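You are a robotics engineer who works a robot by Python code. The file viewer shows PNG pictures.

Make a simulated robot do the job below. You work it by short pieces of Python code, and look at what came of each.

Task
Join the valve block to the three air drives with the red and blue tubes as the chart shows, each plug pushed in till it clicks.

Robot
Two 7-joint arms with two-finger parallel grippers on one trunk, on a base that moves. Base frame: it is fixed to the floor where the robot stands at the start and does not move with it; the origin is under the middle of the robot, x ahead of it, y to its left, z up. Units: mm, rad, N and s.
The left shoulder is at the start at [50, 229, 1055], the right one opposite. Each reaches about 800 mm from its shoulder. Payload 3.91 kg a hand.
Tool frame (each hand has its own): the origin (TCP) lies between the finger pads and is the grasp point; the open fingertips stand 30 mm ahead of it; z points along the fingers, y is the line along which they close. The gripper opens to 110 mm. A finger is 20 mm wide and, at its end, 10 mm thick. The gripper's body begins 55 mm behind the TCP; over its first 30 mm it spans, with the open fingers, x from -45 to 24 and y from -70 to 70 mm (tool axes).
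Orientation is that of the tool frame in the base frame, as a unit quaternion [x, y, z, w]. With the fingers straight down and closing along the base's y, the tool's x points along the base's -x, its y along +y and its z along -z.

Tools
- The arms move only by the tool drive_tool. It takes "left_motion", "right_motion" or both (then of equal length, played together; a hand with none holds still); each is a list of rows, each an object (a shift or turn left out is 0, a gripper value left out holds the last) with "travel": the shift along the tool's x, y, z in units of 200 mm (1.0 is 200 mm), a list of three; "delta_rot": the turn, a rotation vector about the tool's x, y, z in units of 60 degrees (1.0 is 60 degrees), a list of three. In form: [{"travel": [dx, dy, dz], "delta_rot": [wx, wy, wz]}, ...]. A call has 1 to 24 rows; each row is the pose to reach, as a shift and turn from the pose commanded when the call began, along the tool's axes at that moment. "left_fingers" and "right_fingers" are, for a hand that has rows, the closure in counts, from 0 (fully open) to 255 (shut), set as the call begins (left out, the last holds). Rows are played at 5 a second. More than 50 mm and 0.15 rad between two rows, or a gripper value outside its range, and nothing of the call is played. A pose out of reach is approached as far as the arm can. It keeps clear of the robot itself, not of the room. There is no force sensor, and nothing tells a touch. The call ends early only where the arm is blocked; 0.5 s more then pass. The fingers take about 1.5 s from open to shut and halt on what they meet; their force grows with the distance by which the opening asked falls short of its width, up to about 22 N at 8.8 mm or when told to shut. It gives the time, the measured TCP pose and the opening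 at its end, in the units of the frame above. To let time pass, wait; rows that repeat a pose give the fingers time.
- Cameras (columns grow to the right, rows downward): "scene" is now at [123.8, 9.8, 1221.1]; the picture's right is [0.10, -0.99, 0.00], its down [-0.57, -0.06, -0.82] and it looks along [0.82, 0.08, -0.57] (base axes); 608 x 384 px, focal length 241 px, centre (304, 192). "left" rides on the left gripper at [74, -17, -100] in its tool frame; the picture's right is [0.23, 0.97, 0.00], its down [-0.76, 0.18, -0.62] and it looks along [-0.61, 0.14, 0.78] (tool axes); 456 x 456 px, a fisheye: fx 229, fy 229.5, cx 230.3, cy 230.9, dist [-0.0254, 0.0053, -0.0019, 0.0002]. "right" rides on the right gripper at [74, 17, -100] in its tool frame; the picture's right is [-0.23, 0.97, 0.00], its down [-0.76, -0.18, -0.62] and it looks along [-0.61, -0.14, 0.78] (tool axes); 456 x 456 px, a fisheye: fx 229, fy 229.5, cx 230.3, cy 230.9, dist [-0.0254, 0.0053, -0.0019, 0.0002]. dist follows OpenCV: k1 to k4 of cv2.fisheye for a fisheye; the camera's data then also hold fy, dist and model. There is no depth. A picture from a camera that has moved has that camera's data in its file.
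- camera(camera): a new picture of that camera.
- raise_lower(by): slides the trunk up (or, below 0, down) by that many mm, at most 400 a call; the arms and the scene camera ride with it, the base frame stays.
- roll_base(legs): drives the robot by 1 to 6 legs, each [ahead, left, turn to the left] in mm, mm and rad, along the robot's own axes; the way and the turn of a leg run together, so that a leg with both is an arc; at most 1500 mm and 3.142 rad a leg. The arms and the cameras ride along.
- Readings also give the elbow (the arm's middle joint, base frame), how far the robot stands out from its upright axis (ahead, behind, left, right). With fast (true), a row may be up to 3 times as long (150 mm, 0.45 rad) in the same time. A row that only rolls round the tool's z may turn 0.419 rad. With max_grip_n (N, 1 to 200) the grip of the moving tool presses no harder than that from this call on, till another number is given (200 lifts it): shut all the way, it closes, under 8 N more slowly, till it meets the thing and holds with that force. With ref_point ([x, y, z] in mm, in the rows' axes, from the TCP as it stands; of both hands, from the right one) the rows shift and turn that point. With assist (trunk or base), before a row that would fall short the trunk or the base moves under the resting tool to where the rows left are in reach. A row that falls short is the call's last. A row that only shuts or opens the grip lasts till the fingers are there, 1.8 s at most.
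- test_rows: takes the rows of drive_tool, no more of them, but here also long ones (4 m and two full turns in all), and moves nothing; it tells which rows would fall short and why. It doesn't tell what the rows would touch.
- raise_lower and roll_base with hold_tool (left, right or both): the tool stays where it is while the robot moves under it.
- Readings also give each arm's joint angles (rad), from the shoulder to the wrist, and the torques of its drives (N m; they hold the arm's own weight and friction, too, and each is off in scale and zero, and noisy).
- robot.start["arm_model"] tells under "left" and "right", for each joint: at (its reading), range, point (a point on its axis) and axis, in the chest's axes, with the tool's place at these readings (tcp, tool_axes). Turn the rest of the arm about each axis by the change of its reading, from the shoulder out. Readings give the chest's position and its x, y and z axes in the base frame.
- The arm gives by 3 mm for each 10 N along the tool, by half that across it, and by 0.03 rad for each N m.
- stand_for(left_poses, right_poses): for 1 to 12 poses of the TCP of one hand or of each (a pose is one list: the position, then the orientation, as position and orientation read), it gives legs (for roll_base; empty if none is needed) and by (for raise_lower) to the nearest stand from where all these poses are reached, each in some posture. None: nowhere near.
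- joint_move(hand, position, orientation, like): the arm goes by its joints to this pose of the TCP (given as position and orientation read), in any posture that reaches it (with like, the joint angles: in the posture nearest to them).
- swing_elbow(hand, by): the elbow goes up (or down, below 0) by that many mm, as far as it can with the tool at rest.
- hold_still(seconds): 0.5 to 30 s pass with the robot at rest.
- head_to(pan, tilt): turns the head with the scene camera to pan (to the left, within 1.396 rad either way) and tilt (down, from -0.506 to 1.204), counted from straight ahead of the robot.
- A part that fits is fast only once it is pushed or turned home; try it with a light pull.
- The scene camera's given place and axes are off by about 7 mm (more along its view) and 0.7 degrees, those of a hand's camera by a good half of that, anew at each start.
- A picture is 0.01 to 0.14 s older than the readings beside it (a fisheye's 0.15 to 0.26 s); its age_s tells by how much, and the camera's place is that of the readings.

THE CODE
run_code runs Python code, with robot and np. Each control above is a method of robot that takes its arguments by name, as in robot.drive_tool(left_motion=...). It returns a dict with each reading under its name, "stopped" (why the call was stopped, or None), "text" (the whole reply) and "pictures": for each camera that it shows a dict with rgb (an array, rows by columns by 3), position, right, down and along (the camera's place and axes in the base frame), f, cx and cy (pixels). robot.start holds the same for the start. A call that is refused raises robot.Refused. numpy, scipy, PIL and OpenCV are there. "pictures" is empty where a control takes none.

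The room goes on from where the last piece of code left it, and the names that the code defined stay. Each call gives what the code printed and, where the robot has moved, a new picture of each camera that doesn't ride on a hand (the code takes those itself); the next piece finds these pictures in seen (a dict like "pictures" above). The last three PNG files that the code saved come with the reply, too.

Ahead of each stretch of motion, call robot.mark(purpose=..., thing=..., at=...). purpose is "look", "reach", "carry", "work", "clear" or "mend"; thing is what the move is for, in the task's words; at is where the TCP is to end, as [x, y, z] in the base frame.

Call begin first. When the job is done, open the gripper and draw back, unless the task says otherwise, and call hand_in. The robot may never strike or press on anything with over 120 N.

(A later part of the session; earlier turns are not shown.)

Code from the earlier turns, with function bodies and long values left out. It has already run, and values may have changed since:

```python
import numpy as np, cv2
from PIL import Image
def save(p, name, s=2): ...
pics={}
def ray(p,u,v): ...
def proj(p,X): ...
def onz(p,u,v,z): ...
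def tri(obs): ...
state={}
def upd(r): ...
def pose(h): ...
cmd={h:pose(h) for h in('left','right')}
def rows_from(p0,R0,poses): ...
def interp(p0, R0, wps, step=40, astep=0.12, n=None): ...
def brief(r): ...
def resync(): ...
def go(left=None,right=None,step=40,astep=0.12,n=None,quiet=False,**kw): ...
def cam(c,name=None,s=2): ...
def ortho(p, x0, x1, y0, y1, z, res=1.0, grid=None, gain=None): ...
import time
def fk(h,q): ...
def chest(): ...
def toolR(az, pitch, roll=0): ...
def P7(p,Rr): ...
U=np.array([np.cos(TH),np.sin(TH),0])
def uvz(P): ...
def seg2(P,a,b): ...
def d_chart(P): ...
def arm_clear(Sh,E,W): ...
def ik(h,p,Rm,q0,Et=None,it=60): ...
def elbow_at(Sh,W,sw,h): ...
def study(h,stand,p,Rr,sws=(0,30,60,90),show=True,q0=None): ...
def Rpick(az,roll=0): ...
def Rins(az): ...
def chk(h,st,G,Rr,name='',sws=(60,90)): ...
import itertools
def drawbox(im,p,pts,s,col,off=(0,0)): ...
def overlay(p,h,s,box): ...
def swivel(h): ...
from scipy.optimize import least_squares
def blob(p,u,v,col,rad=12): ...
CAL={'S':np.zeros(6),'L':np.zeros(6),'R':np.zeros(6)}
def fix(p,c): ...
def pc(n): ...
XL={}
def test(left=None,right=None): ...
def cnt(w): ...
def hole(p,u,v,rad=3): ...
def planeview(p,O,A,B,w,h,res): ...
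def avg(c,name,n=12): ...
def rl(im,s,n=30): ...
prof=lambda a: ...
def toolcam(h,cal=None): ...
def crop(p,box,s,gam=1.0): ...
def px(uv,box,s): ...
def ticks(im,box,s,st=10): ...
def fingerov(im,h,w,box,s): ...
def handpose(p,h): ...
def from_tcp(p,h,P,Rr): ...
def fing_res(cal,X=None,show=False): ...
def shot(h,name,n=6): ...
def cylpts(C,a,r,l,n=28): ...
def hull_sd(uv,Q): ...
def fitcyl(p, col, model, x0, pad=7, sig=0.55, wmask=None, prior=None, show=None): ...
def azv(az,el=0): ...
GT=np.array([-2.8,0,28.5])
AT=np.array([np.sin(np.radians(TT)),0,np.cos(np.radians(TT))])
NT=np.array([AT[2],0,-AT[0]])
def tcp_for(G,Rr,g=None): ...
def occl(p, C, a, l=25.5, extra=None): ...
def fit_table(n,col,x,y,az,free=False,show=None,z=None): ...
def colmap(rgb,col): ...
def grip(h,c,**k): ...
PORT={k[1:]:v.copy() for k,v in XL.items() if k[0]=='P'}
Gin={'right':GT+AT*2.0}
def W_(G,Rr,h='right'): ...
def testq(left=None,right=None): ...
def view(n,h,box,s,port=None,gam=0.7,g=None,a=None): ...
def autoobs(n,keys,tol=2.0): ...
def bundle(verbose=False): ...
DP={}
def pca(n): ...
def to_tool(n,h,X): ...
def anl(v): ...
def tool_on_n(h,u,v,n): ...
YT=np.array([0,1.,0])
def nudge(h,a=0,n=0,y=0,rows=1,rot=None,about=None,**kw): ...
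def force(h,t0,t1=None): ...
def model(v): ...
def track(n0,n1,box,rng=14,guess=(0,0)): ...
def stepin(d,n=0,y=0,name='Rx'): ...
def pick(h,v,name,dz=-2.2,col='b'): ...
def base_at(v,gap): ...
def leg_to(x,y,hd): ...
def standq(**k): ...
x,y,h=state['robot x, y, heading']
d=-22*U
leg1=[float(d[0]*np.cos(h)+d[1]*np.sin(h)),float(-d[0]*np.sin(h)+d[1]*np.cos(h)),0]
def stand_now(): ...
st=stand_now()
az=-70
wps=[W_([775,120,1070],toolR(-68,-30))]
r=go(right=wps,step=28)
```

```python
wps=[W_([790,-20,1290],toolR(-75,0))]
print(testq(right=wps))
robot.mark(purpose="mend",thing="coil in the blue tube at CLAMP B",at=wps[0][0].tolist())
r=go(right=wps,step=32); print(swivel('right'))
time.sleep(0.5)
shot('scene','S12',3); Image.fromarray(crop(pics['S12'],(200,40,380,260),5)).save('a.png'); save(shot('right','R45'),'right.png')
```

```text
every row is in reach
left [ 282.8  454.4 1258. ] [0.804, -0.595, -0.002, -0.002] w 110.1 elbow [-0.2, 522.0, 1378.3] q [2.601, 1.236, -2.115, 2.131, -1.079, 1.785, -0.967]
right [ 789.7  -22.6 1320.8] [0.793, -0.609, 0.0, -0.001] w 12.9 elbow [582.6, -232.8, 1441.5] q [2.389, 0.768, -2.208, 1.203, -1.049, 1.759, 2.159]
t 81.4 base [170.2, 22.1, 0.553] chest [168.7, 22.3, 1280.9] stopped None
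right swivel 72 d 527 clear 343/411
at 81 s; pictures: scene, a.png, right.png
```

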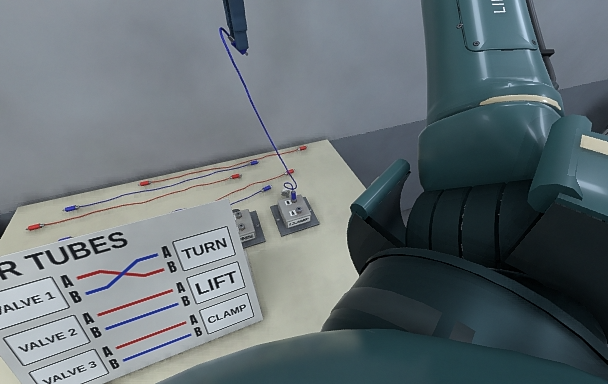

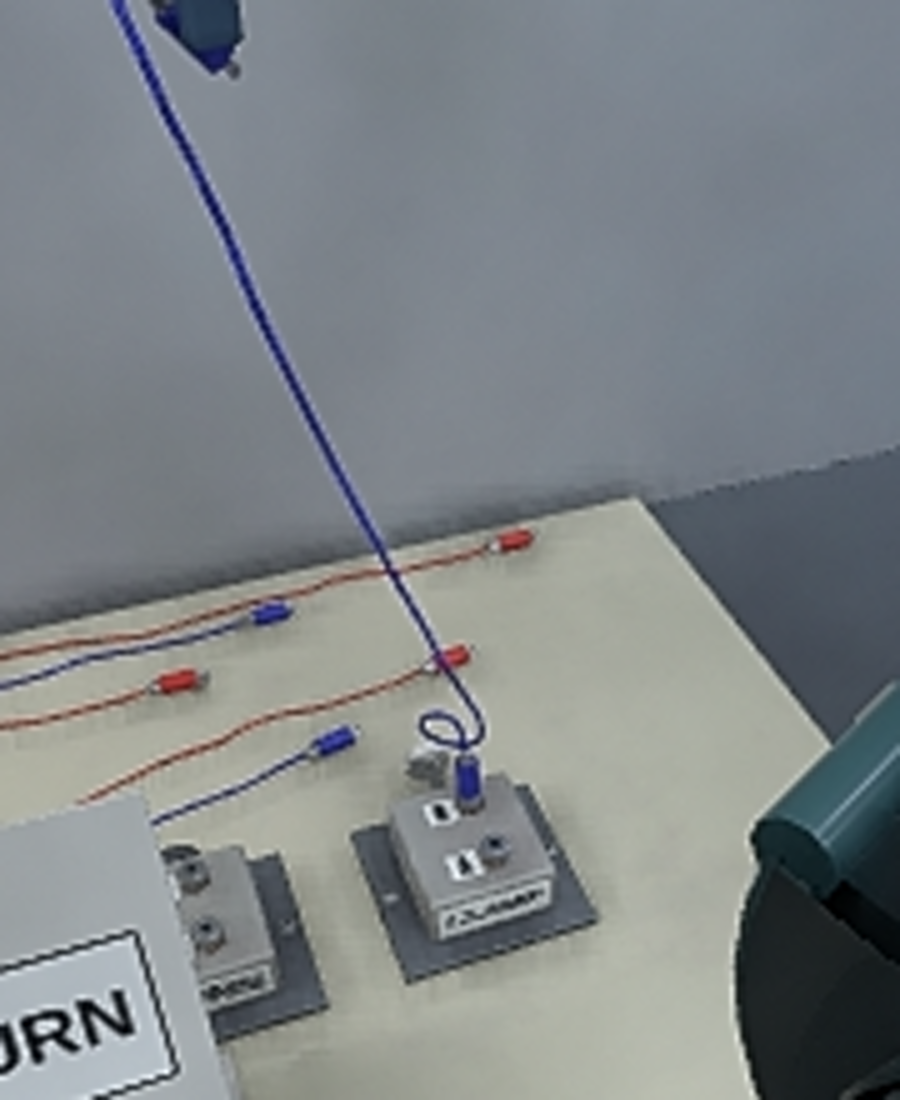

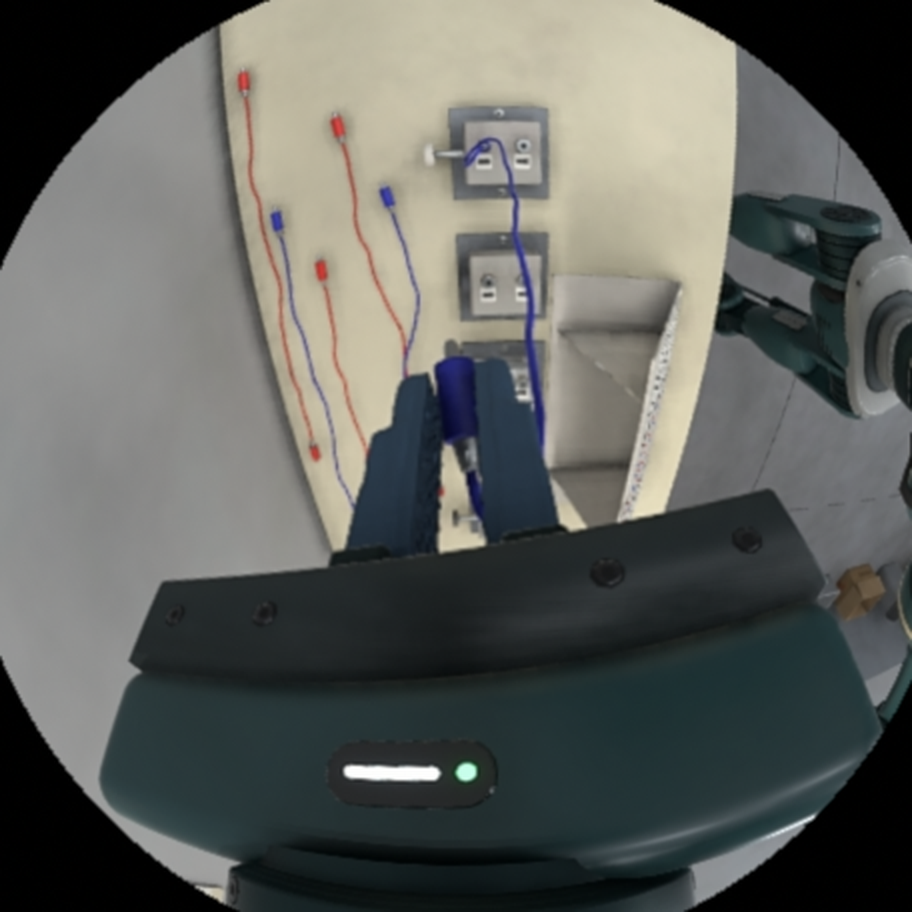

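```python
wps=[W_([790,-20,1325],toolR(-45,8))]
print(testq(right=wps))
r=go(right=wps,step=12,astep=0.1); print(r['right_joint torques'])
time.sleep(0.5)
shot('scene','S13',3); Image.fromarray(crop(pics['S13'],(190,0,380,250),4)).save('a.png'); save(shot('right','R46'),'right.png')
```

```text
every row is in reach
left [ 282.7  454.3 1258.1] [0.804, -0.595, -0.002, -0.002] w 110.1 elbow [-0.2, 522.0, 1378.3] q [2.602, 1.236, -2.115, 2.131, -1.079, 1.785, -0.969]
right [ 788.1  -18.  1355.4] [0.922, -0.381, 0.065, 0.026] w 12.9 elbow [576.6, -215.0, 1457.3] q [2.409, 0.705, -2.147, 1.169, -1.166, 1.843, 1.651]
t 83.0 base [170.2, 22.1, 0.553] chest [168.7, 22.2, 1280.9] stopped None
[12.84, -5.18, 4.67, -1.95, -0.2, -0.02, -0.05]
at 83 s; pictures: scene, a.png, right.png
```

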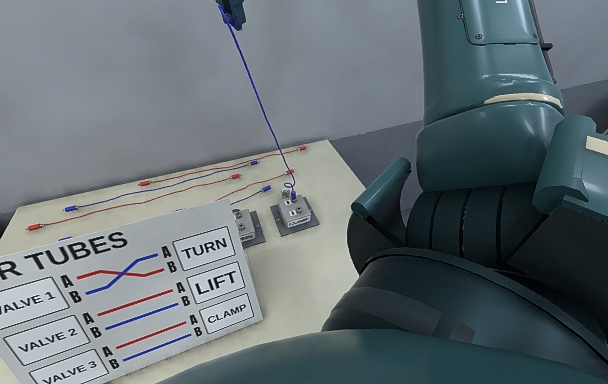

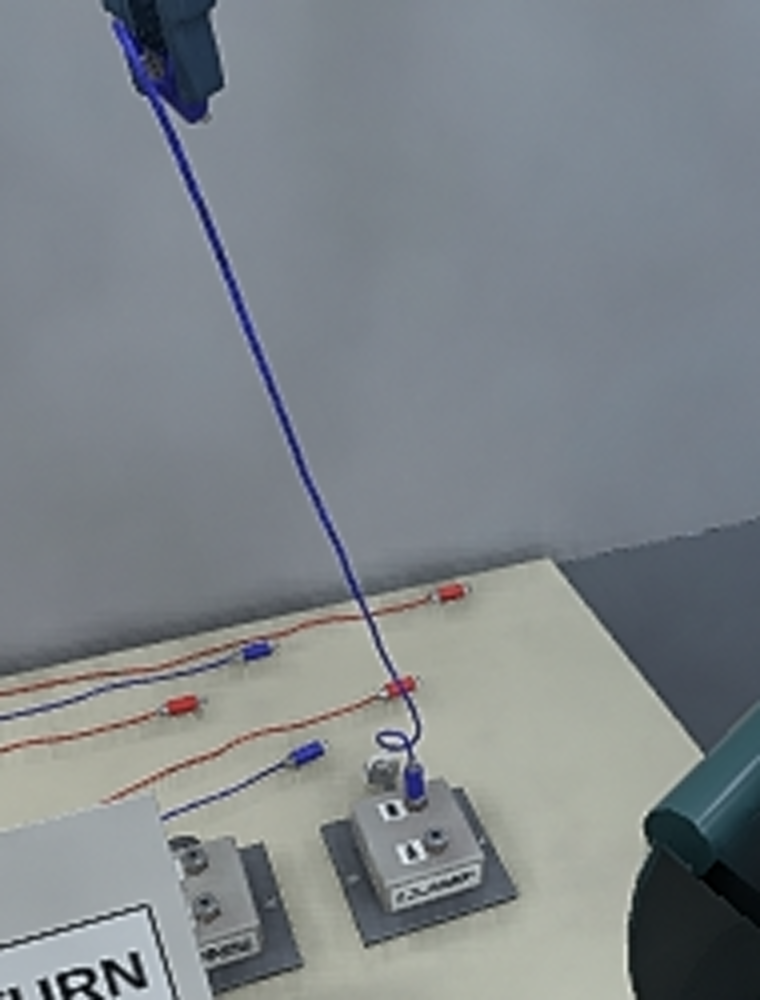

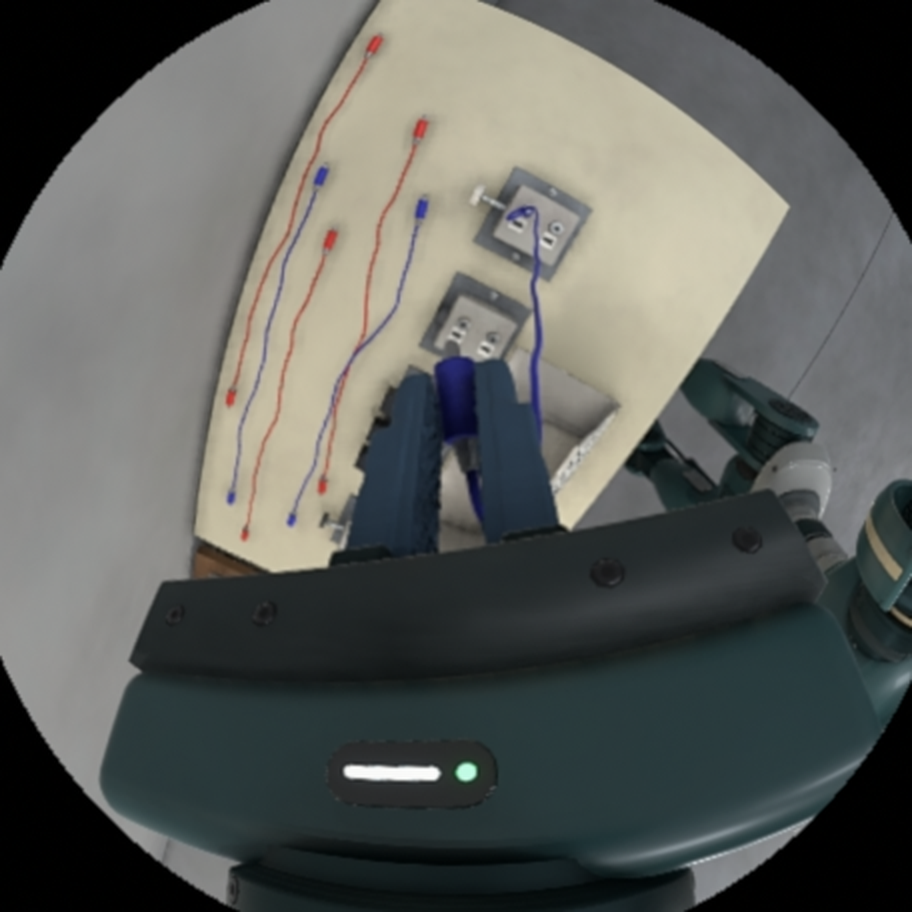

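```python
wps=[W_([788,-25,1355],toolR(-15,12))]
print(testq(right=wps))
r=go(right=wps,step=12,astep=0.12); print(r['right_joint torques'])
time.sleep(0.5)
shot('scene','S14',3); Image.fromarray(crop(pics['S14'],(190,0,380,250),4)).save('a.png'); save(shot('right','R47'),'right.png')
```

```text
every row is in reach
left [ 282.9  454.  1258.2] [0.804, -0.595, -0.002, -0.002] w 110.1 elbow [0.6, 524.0, 1374.3] q [2.604, 1.234, -2.114, 2.129, -1.075, 1.789, -0.969]
right [ 783.4  -24.8 1386. ] [0.986, -0.131, 0.104, 0.014] w 12.9 elbow [567.7, -232.1, 1458.8] q [2.471, 0.74, -2.101, 1.218, -1.222, 1.833, 1.152]
t 84.5 base [170.2, 22.1, 0.553] chest [169.5, 21.5, 1278.3] stopped None
[11.52, -5.65, 5.03, -2.29, -0.11, -0.06, -0.08]
at 84 s; pictures: scene, a.png, right.png
```

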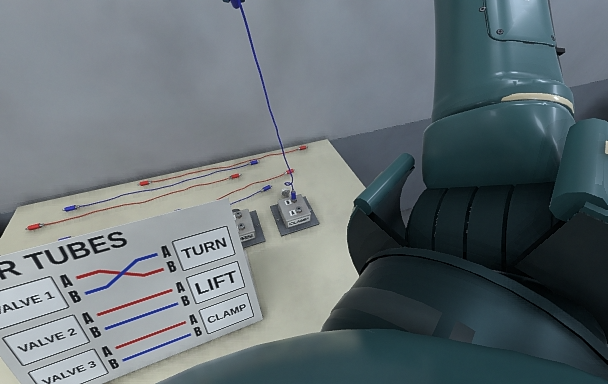

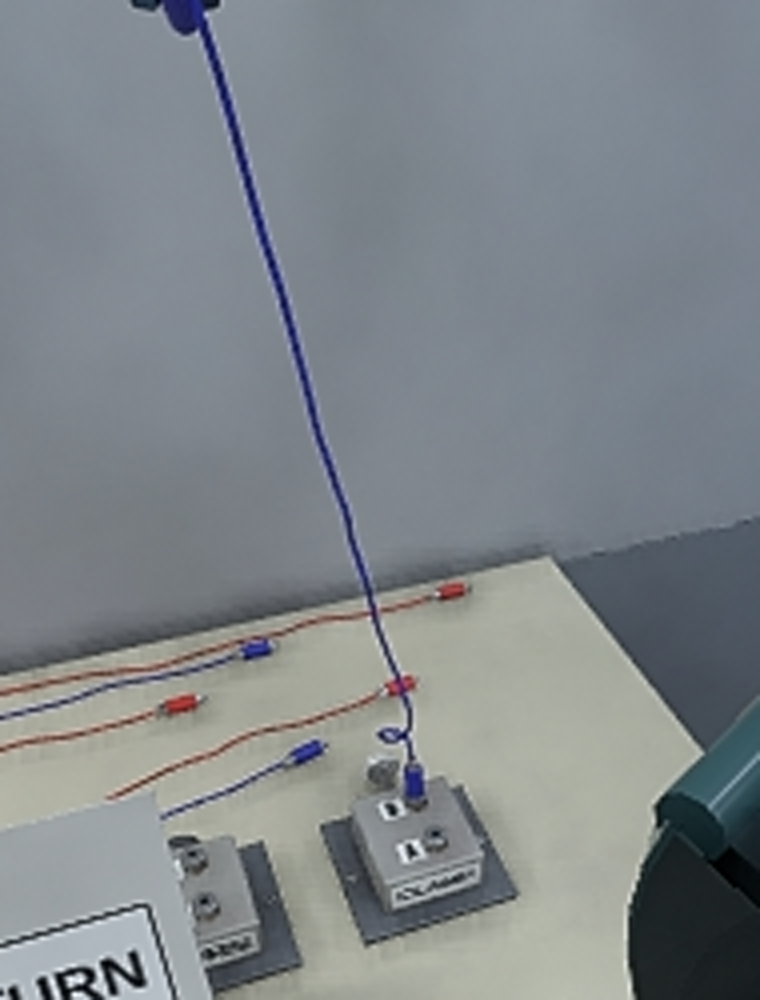

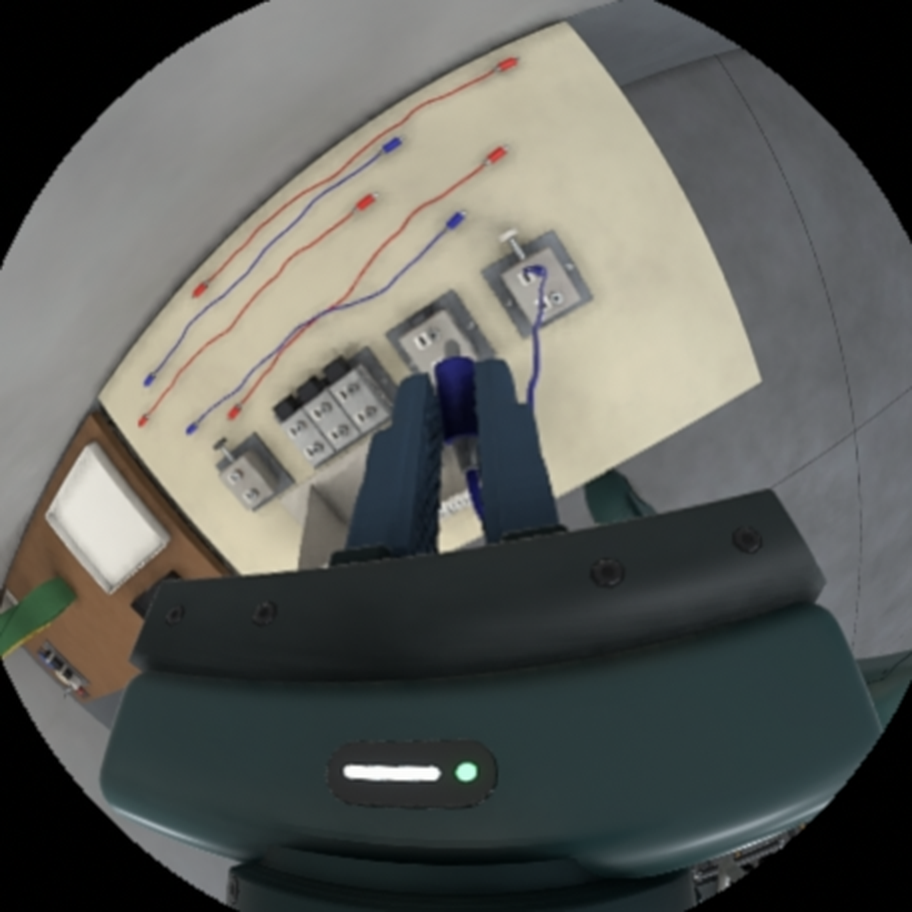

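```python
Gin['right']=GT+AT*1.0+NT*1.5
az=-68; TIP=21.0
wps=[W_([790,140,1200],toolR(-45,-15)),W_(PORT['3B']+[10,0,140],Rins(az)),W_(PORT['3B']+[0,0,TIP+16],Rins(az))]
print(testq(right=wps))
robot.mark(purpose="carry",thing="second blue plug to valve 3 B",at=wps[-1][0].tolist())
def settle(h): return upd(robot.drive_tool(**{h+'_motion':[{}]}))
r=go(right=wps,step=35); print(swivel('right'))
time.sleep(0.5)
shot('scene','S15',3); Image.fromarray(crop(pics['S15'],(170,100,350,260),6)).save('b.png'); save(shot('right','R48'),'right.png')
box=(180,90,290,245)
Image.fromarray(np.concatenate([view('R48','right',box,7,['3A','3B','2B','2A']),crop(pics['R48'],box,7,0.7)],1)).save('a.png')
```

```text
every row is in reach
left [ 283.   454.3 1258.1] [0.804, -0.595, -0.002, -0.002] w 110.1 elbow [1.0, 524.8, 1377.0] q [2.599, 1.237, -2.117, 2.135, -1.082, 1.782, -0.967]
right [745.2 189.1 935.7] [0.778, -0.526, -0.286, -0.193] w 12.9 elbow [637.0, -143.0, 1222.6] q [1.365, 0.588, -1.925, 1.051, -0.675, 0.792, 1.712]
t 88.1 base [170.2, 22.1, 0.553] chest [168.4, 21.9, 1282.0] stopped None
right swivel 70 d 549 clear 87/224
at 88 s; pictures: scene, b.png, right.png, a.png
```

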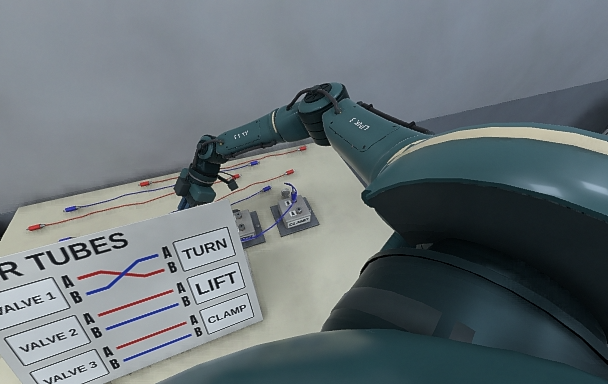

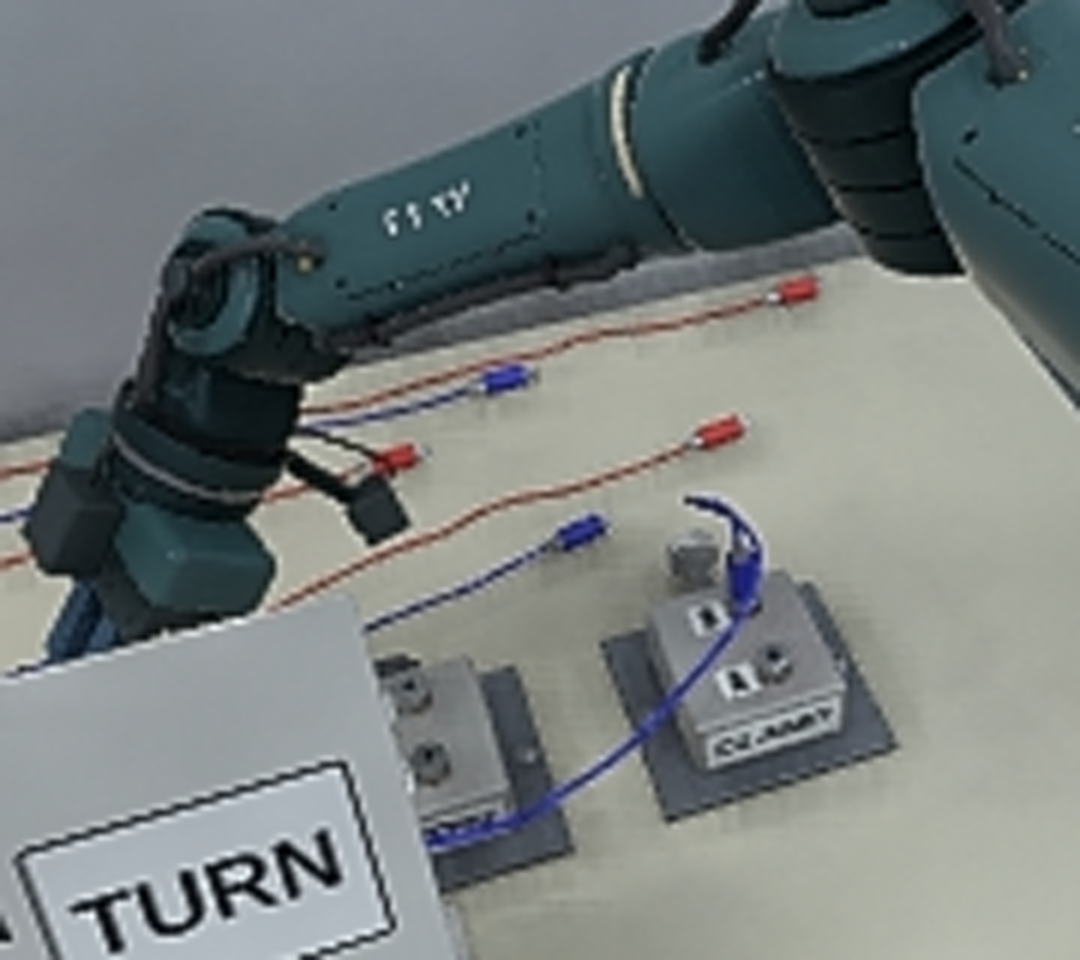

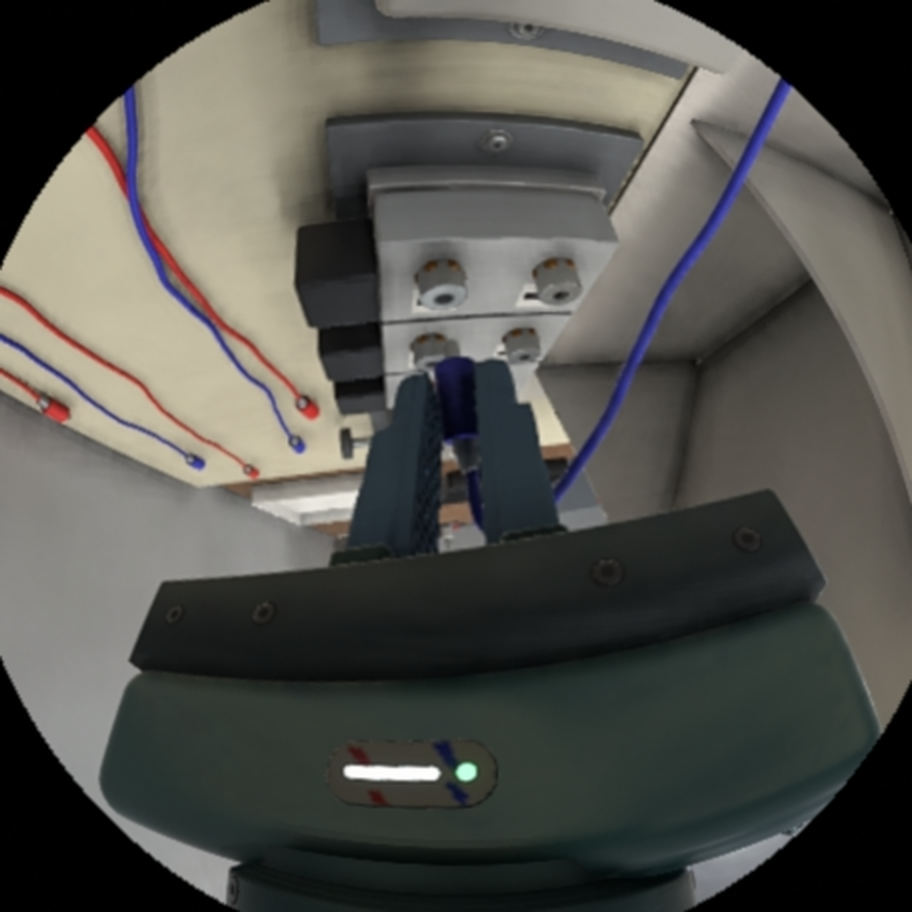

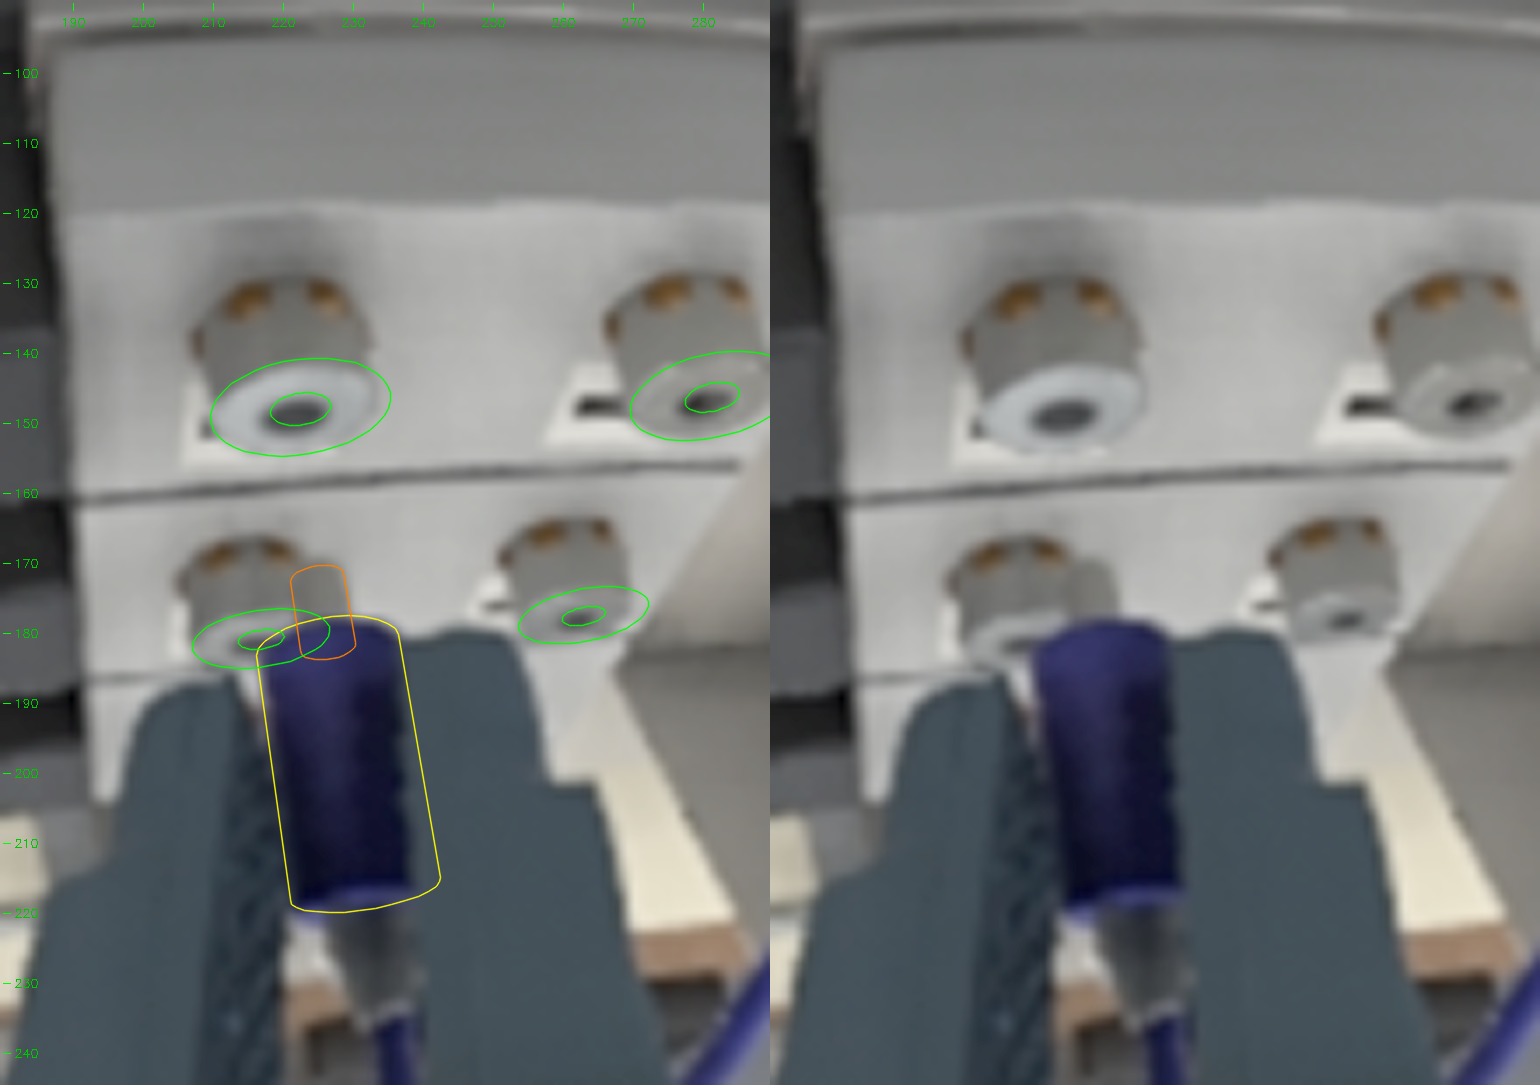

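```python
def toolpic(n,h):
    q=toolcam(h); q['rgb']=pics[n]['rgb']; q['f32']=pics[n]['f32']; return q
def inhand(n,h,col,n0=-19.0,show=None,a0=21):
    p=toolpic(n,h); w=state[h+'_width']/2+0.7
    model=lambda v:(v[0]*AT+n0*NT+v[1]*YT,AT+YT*np.radians(v[2]),6.7,24.0)
    sg=1 if h=='right' else -1
    fin=[proj(p,np.array(list(itertools.product((-9,9.3),(sg*w,sg*(w+10)),(-30,30.3)))))]
    v=np.array([a0,0,0.])
    for _ in range(2):
        C,a,_,_=model(v); v=fitcyl(p,col,model,v,wmask=occl(p,C,a,24,fin),show=show,prior=lambda v:np.array([v[2]/3]))
    Gin[h]=model(v)[0]; tip=np.array([v[0]+21,n0,v[1]+21*np.radians(v[2])])
    print('in hand a,y,skew',v.round(2),'tip',tip); return tip
def locate(n,h,target,keys,lm=()):
    p=pc(n); obs=[]
    for k in keys:
        uv=proj(p,PORT[k]); d=np.linalg.norm(PORT[k]-p['position']); rad=int(np.clip(round(850/d),2,7))
        o=np.array(hole(pics[n],*uv,rad=rad)); obs.append((PORT[k],o)); print(k,uv.round(1),(o-uv).round(1),end=' | ')
    for k in lm:
        uv=proj(p,XL[k]); o=np.array(blob(pics[n],*uv,k[0],rad=16)); obs.append((XL[k],o)); print(k,(o-uv).round(1),end=' | ')
    sc=np.array([1,1,1,.001,.001,.001])
    f=lambda x:np.concatenate([(proj(fix(pics[n],CAL[n[0]]+x*sc),X)-o)/0.3 for X,o in obs]+[x/np.array([.9,.9,.9,2.5,2.5,2.5])])
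    s=least_squares(f,np.zeros(6),loss='soft_l1',f_scale=2); DP[n]=s.x
    t=anl(to_tool(n,h,PORT[target])); print('\n adj',s.x,'res',(0.3*s.fun[:-6]).round(1),'port in tool',t); return t
for n in('R7','R25'): inhand(n,'right','b')
tip=inhand('R48','right','b',show='a.png')
pt=locate('R48','right','3B',['3B','3A','2A']); print(pt-tip)
```

```text
in hand a,y,skew [21.8  0.  -0.4] tip [ 42.8 -19.   -0.1]
in hand a,y,skew [21.8 -0.4 -0.1] tip [ 42.7 -19.   -0.5]
in hand a,y,skew [20.1  0.5  0.8] tip [ 41.1 -19.    0.8]
3B [222.5 148. ] [-0.7  1.1] | 3A [281.3 146.3] [-1.7  1. ] | 2A [262.9 177.5] [-0.9  0.7] | 
 adj [ 0.6 -0.2 -1.3  0.8  0.8  0.3] res [-0.2  0.   0.5 -0.1 -0.1  0. ] port in tool [ 58.5 -17.7   0.4]
[17.4  1.3 -0.4]
at 88 s; pictures: a.png
```

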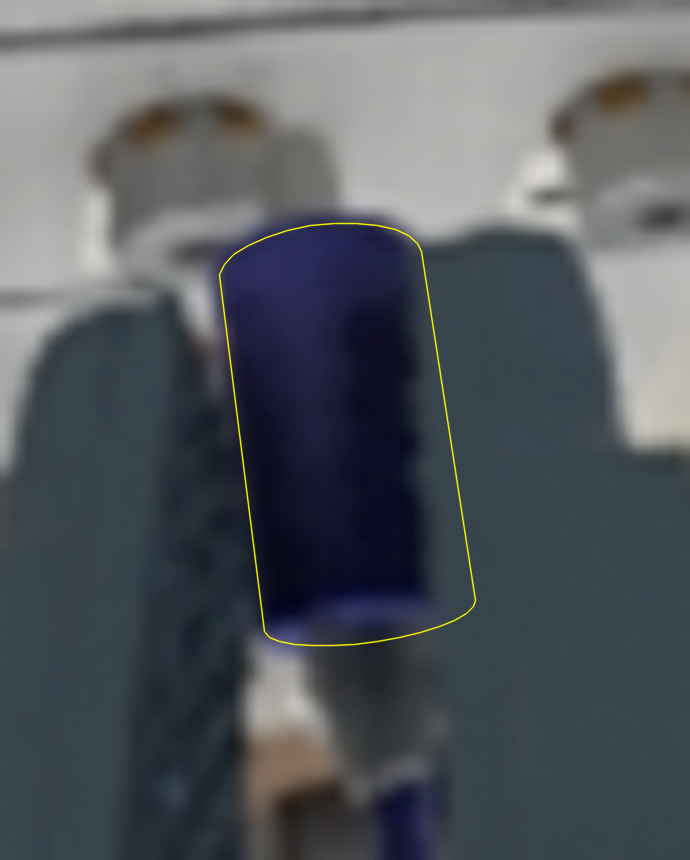

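```python
def go(left=None,right=None,step=40,astep=0.12,n=None,quiet=False,hold=0,**kw):
    seq={}
    for h,w in(('left',left),('right',right)):
        if w is not None: seq[h]=interp(*cmd[h],w,step,astep,n)
    N=max(len(s) for s in seq.values())
    for h,w in(('left',left),('right',right)):
        if w is not None and len(seq[h])!=N: seq[h]=interp(*cmd[h],w,n=N)
    for h in seq: seq[h]+= [seq[h][-1]]*hold
    N+=hold; i=0
    while i<N:
        a={h+'_motion':rows_from(*cmd[h],s[i:i+24]) for h,s in seq.items()}
        r=upd(robot.drive_tool(**a,**kw))
        for h,s in seq.items(): cmd[h]=s[min(i+24,N)-1]
        if r['stopped']:
            print('STOPPED',r['stopped']); print(r['text']); resync(); break
        i+=24
    if not quiet: brief(r)
    return r
ZB={'right':(195,135,265,245),'left':(195,135,265,255)}
def strip(ns,h='right',s=7,fn='a.png'):
    Image.fromarray(np.concatenate([crop(pics[n],ZB[h],s,0.7) for n in ns],1)).save(fn)
resync(); robot.mark(purpose="work",thing="blue plug into valve 3 B",at=(pose('right')[0]-[0,0,26]).tolist())
r=nudge('right',15.0,1.3,-0.1,rows=2,hold=1); t0=r['right_joint torques']
shot('right','R49'); strip(['R9','R49'],s=9)
```

```text
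right asked a,n,y [15.0, 1.3, -0.1] moved [15.3  2.7  0.6] lag [-0.3 -1.4 -0.7] w 12.9 tq [14.96, -0.3, 5.34, -0.08, 0.45, -0.05, -0.12]
at 89 s; pictures: scene, a.png
```

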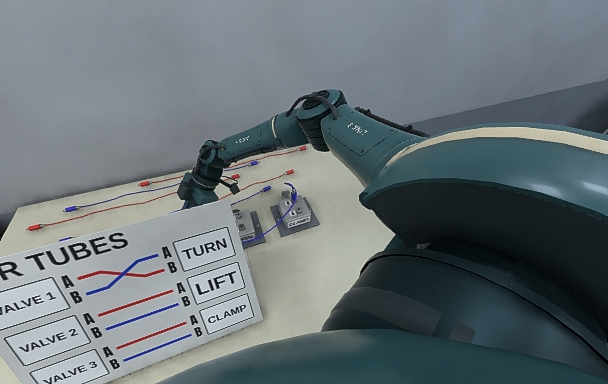

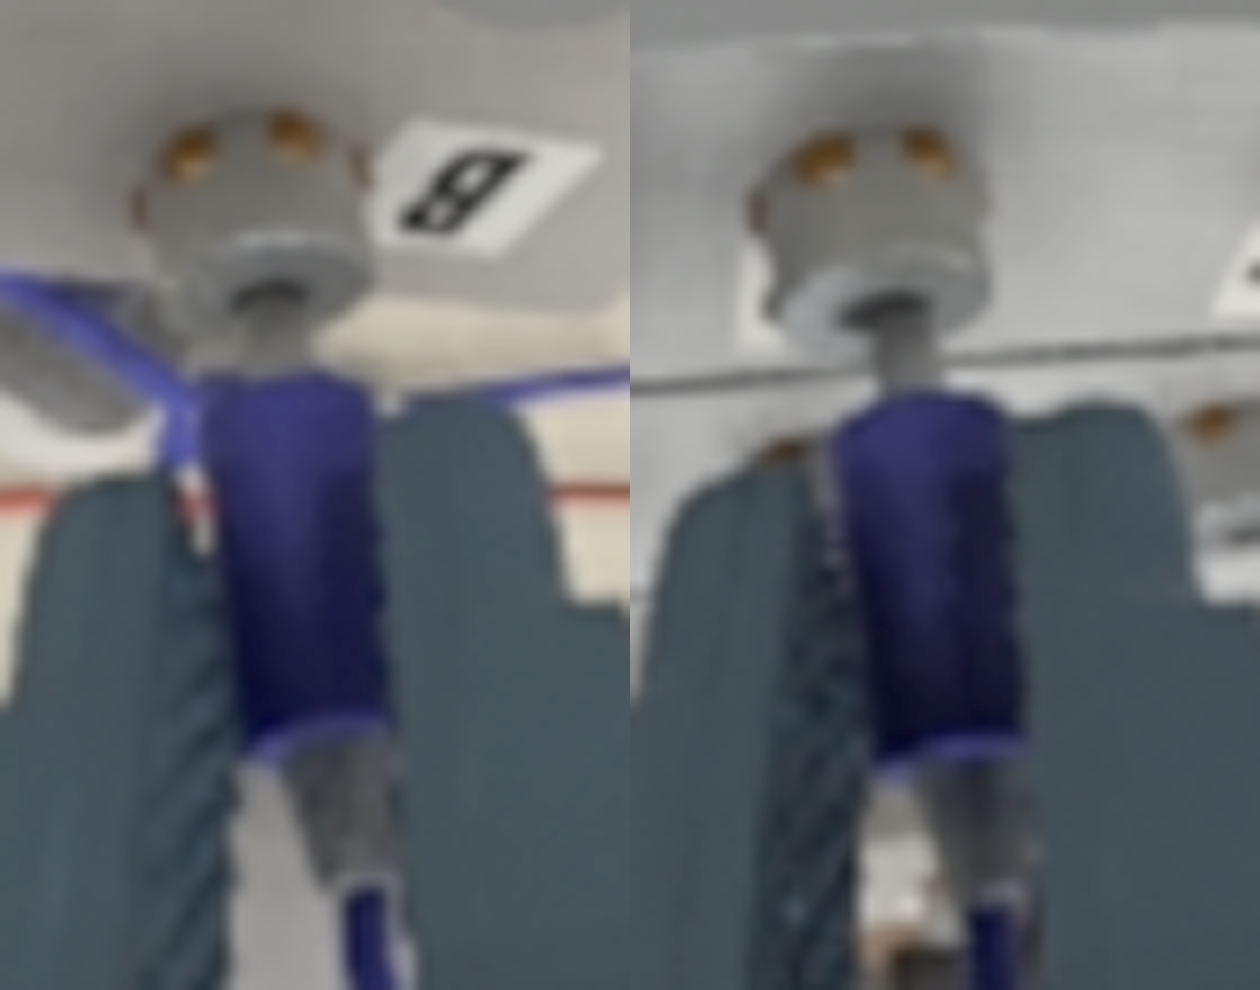

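```python
p0,R0=cmd['right']
r=go(right=[(p0+R0.apply(-1.3*YT-0.5*NT+0.5*AT),R0)],n=1,quiet=True)
r=nudge('right',6.5,0,0,rows=2,hold=1); print(force('right',t0))
shot('right','R50'); strip(['R10','R50'],s=9)
```

```text
right asked a,n,y [6.5, 0, 0] moved [3.6 1.3 0.4] lag [ 2.3 -2.4 -0.9] w 12.9 tq [13.12, -0.67, 4.27, -0.08, 0.13, -0.65, -0.1]
[ 5.6 -2.2 -2.5]
at 90 s; pictures: scene, a.png
```

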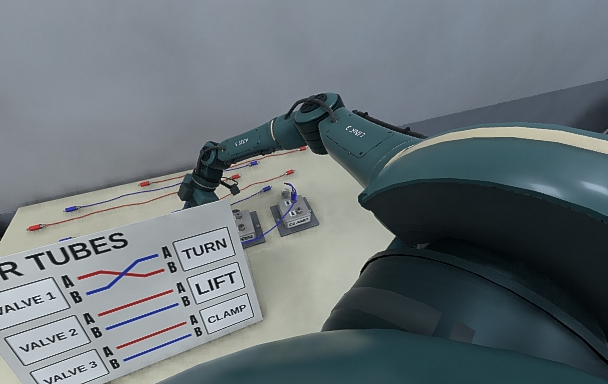

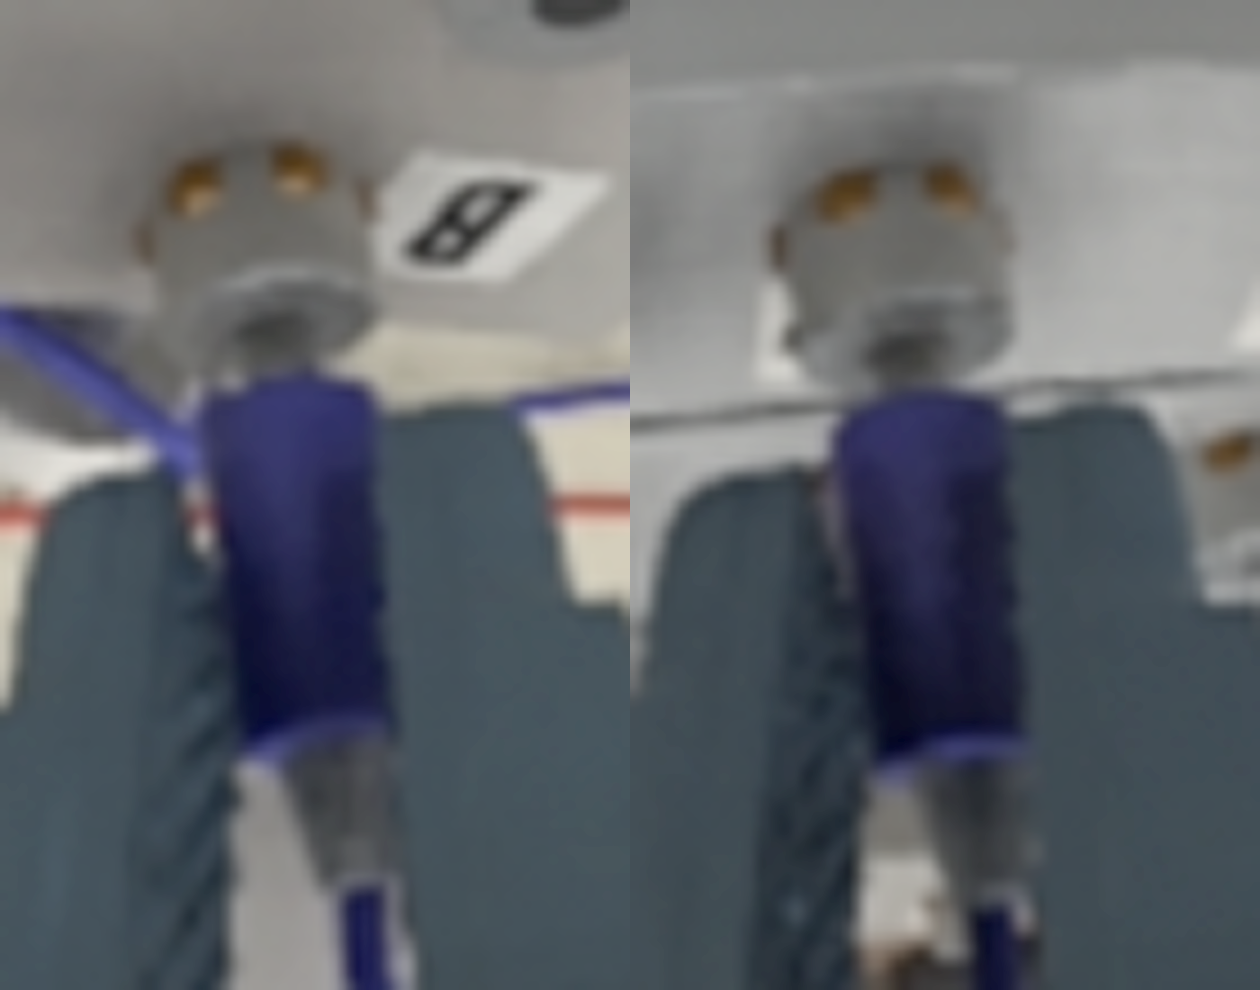

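```python
r=nudge('right',11.5,1.0,0.3,rows=4,hold=1); print(force('right',t0))
shot('right','R51'); strip(['R13','R51'],s=9)
```

```text
right asked a,n,y [11.5, 1.0, 0.3] moved [ 6.  -0.5  0.6] lag [ 7.8 -0.9 -1.2] w 12.9 tq [9.53, 0.61, 1.99, -0.84, -0.66, -0.84, -0.13]
[12.4 -0.9 -3.4]
pose mismatch [ 0.4  2.8 -1.5]
at 91 s; pictures: scene, a.png
```

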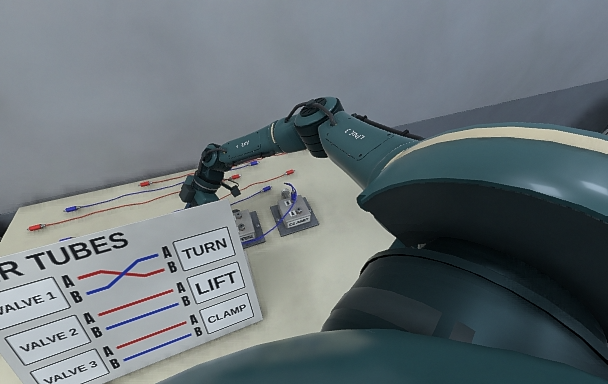

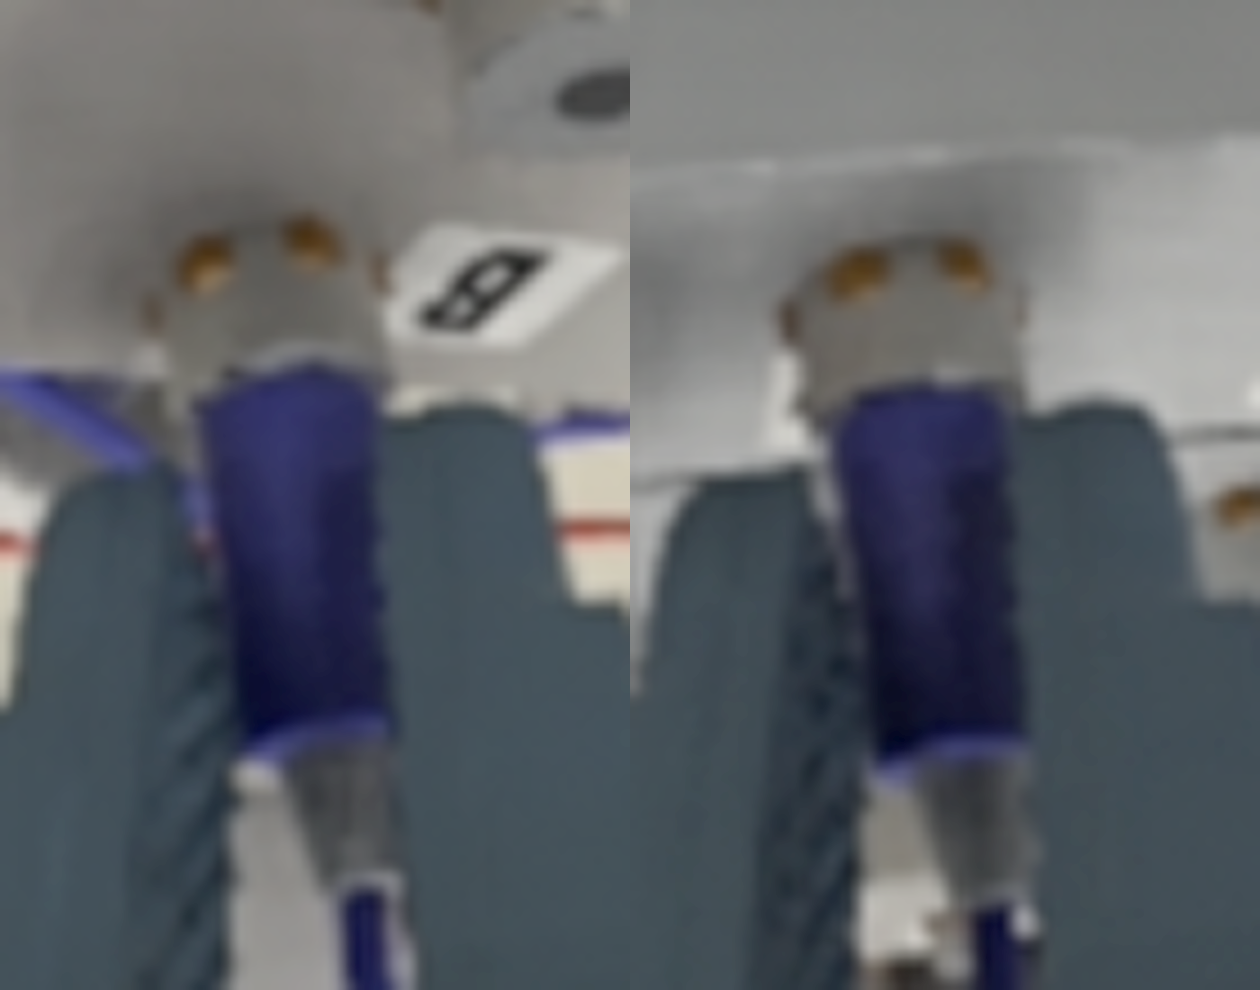

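```python
def gapcheck(n0,n1,h='right',PB=(210,155,238,172),GB=(222,210,238,240)):
    a,b=track(n0,n1,PB,10),track(n0,n1,GB,8); print('   port px',a,'plug px',b,'drawn out mm %.1f'%((b[1]-a[1])/1.42))
r=nudge('right',2.5,0,0,rows=1); F=force('right',t0); print(F)
r=nudge('right',-round((F[0]+4)/1.75,1),0,0,rows=3,hold=1); print(force('right',t0))
shot('right','R52'); gapcheck('R51','R52'); strip(['R51','R52'],s=9)
```

```text
right asked a,n,y [2.5, 0, 0] moved [ 0.1  0.1 -0.1] lag [10.2 -1.  -1.2] w 12.9 tq [7.89, 0.0, -0.01, -1.68, -1.26, -1.04, -0.11]
[17.8 -1.2 -5. ]
right asked a,n,y [np.float64(-12.4), 0, 0] moved [-0.4 -0.5 -0. ] lag [-1.8 -0.5 -1.2] w 12.9 tq [15.43, 0.57, 4.83, -0.01, 0.32, 0.3, -0.04]
[-1.8  2.2  1.7]
   port px [0. 0.] plug px [0.  0.8] drawn out mm 0.5
at 93 s; pictures: scene, a.png
```

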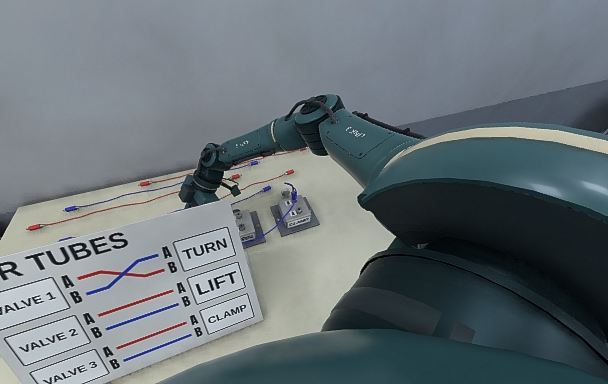

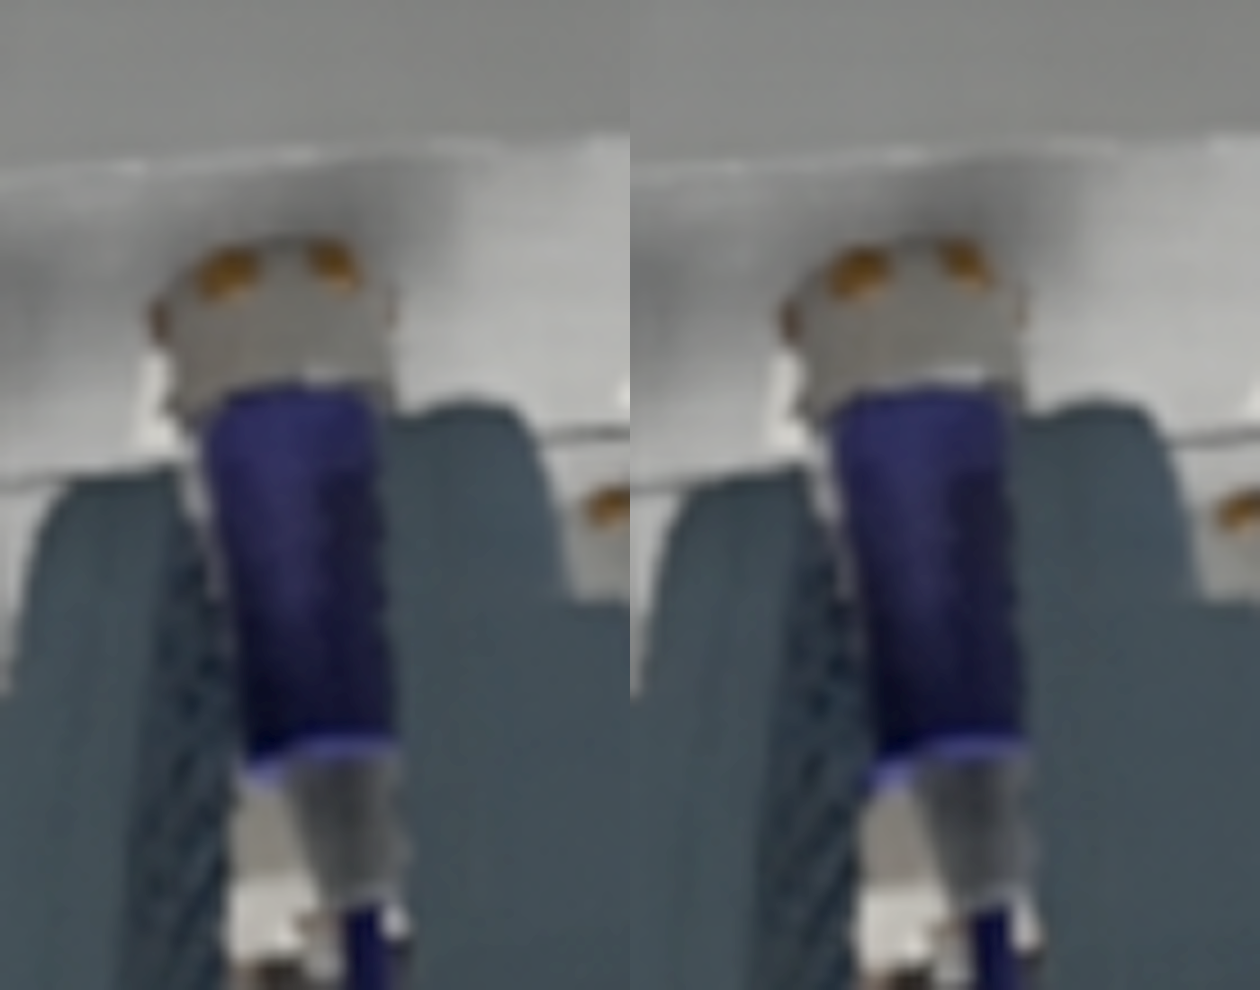

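```python
r=nudge('right',-1.6,0,0,rows=1,hold=1); print(force('right',t0))
shot('right','R53'); gapcheck('R52','R53'); strip(['R52','R53'],s=9)
```

```text
right asked a,n,y [-1.6, 0, 0] moved [-0.1 -0.1  0.1] lag [-3.3 -0.3 -1.2] w 12.9 tq [16.87, 1.09, 5.56, 0.47, 0.59, 0.5, -0.02]
[-5.6  3.2  3. ]
   port px [-0.2  0. ] plug px [0.  0.2] drawn out mm 0.2
at 93 s; pictures: scene, a.png
```

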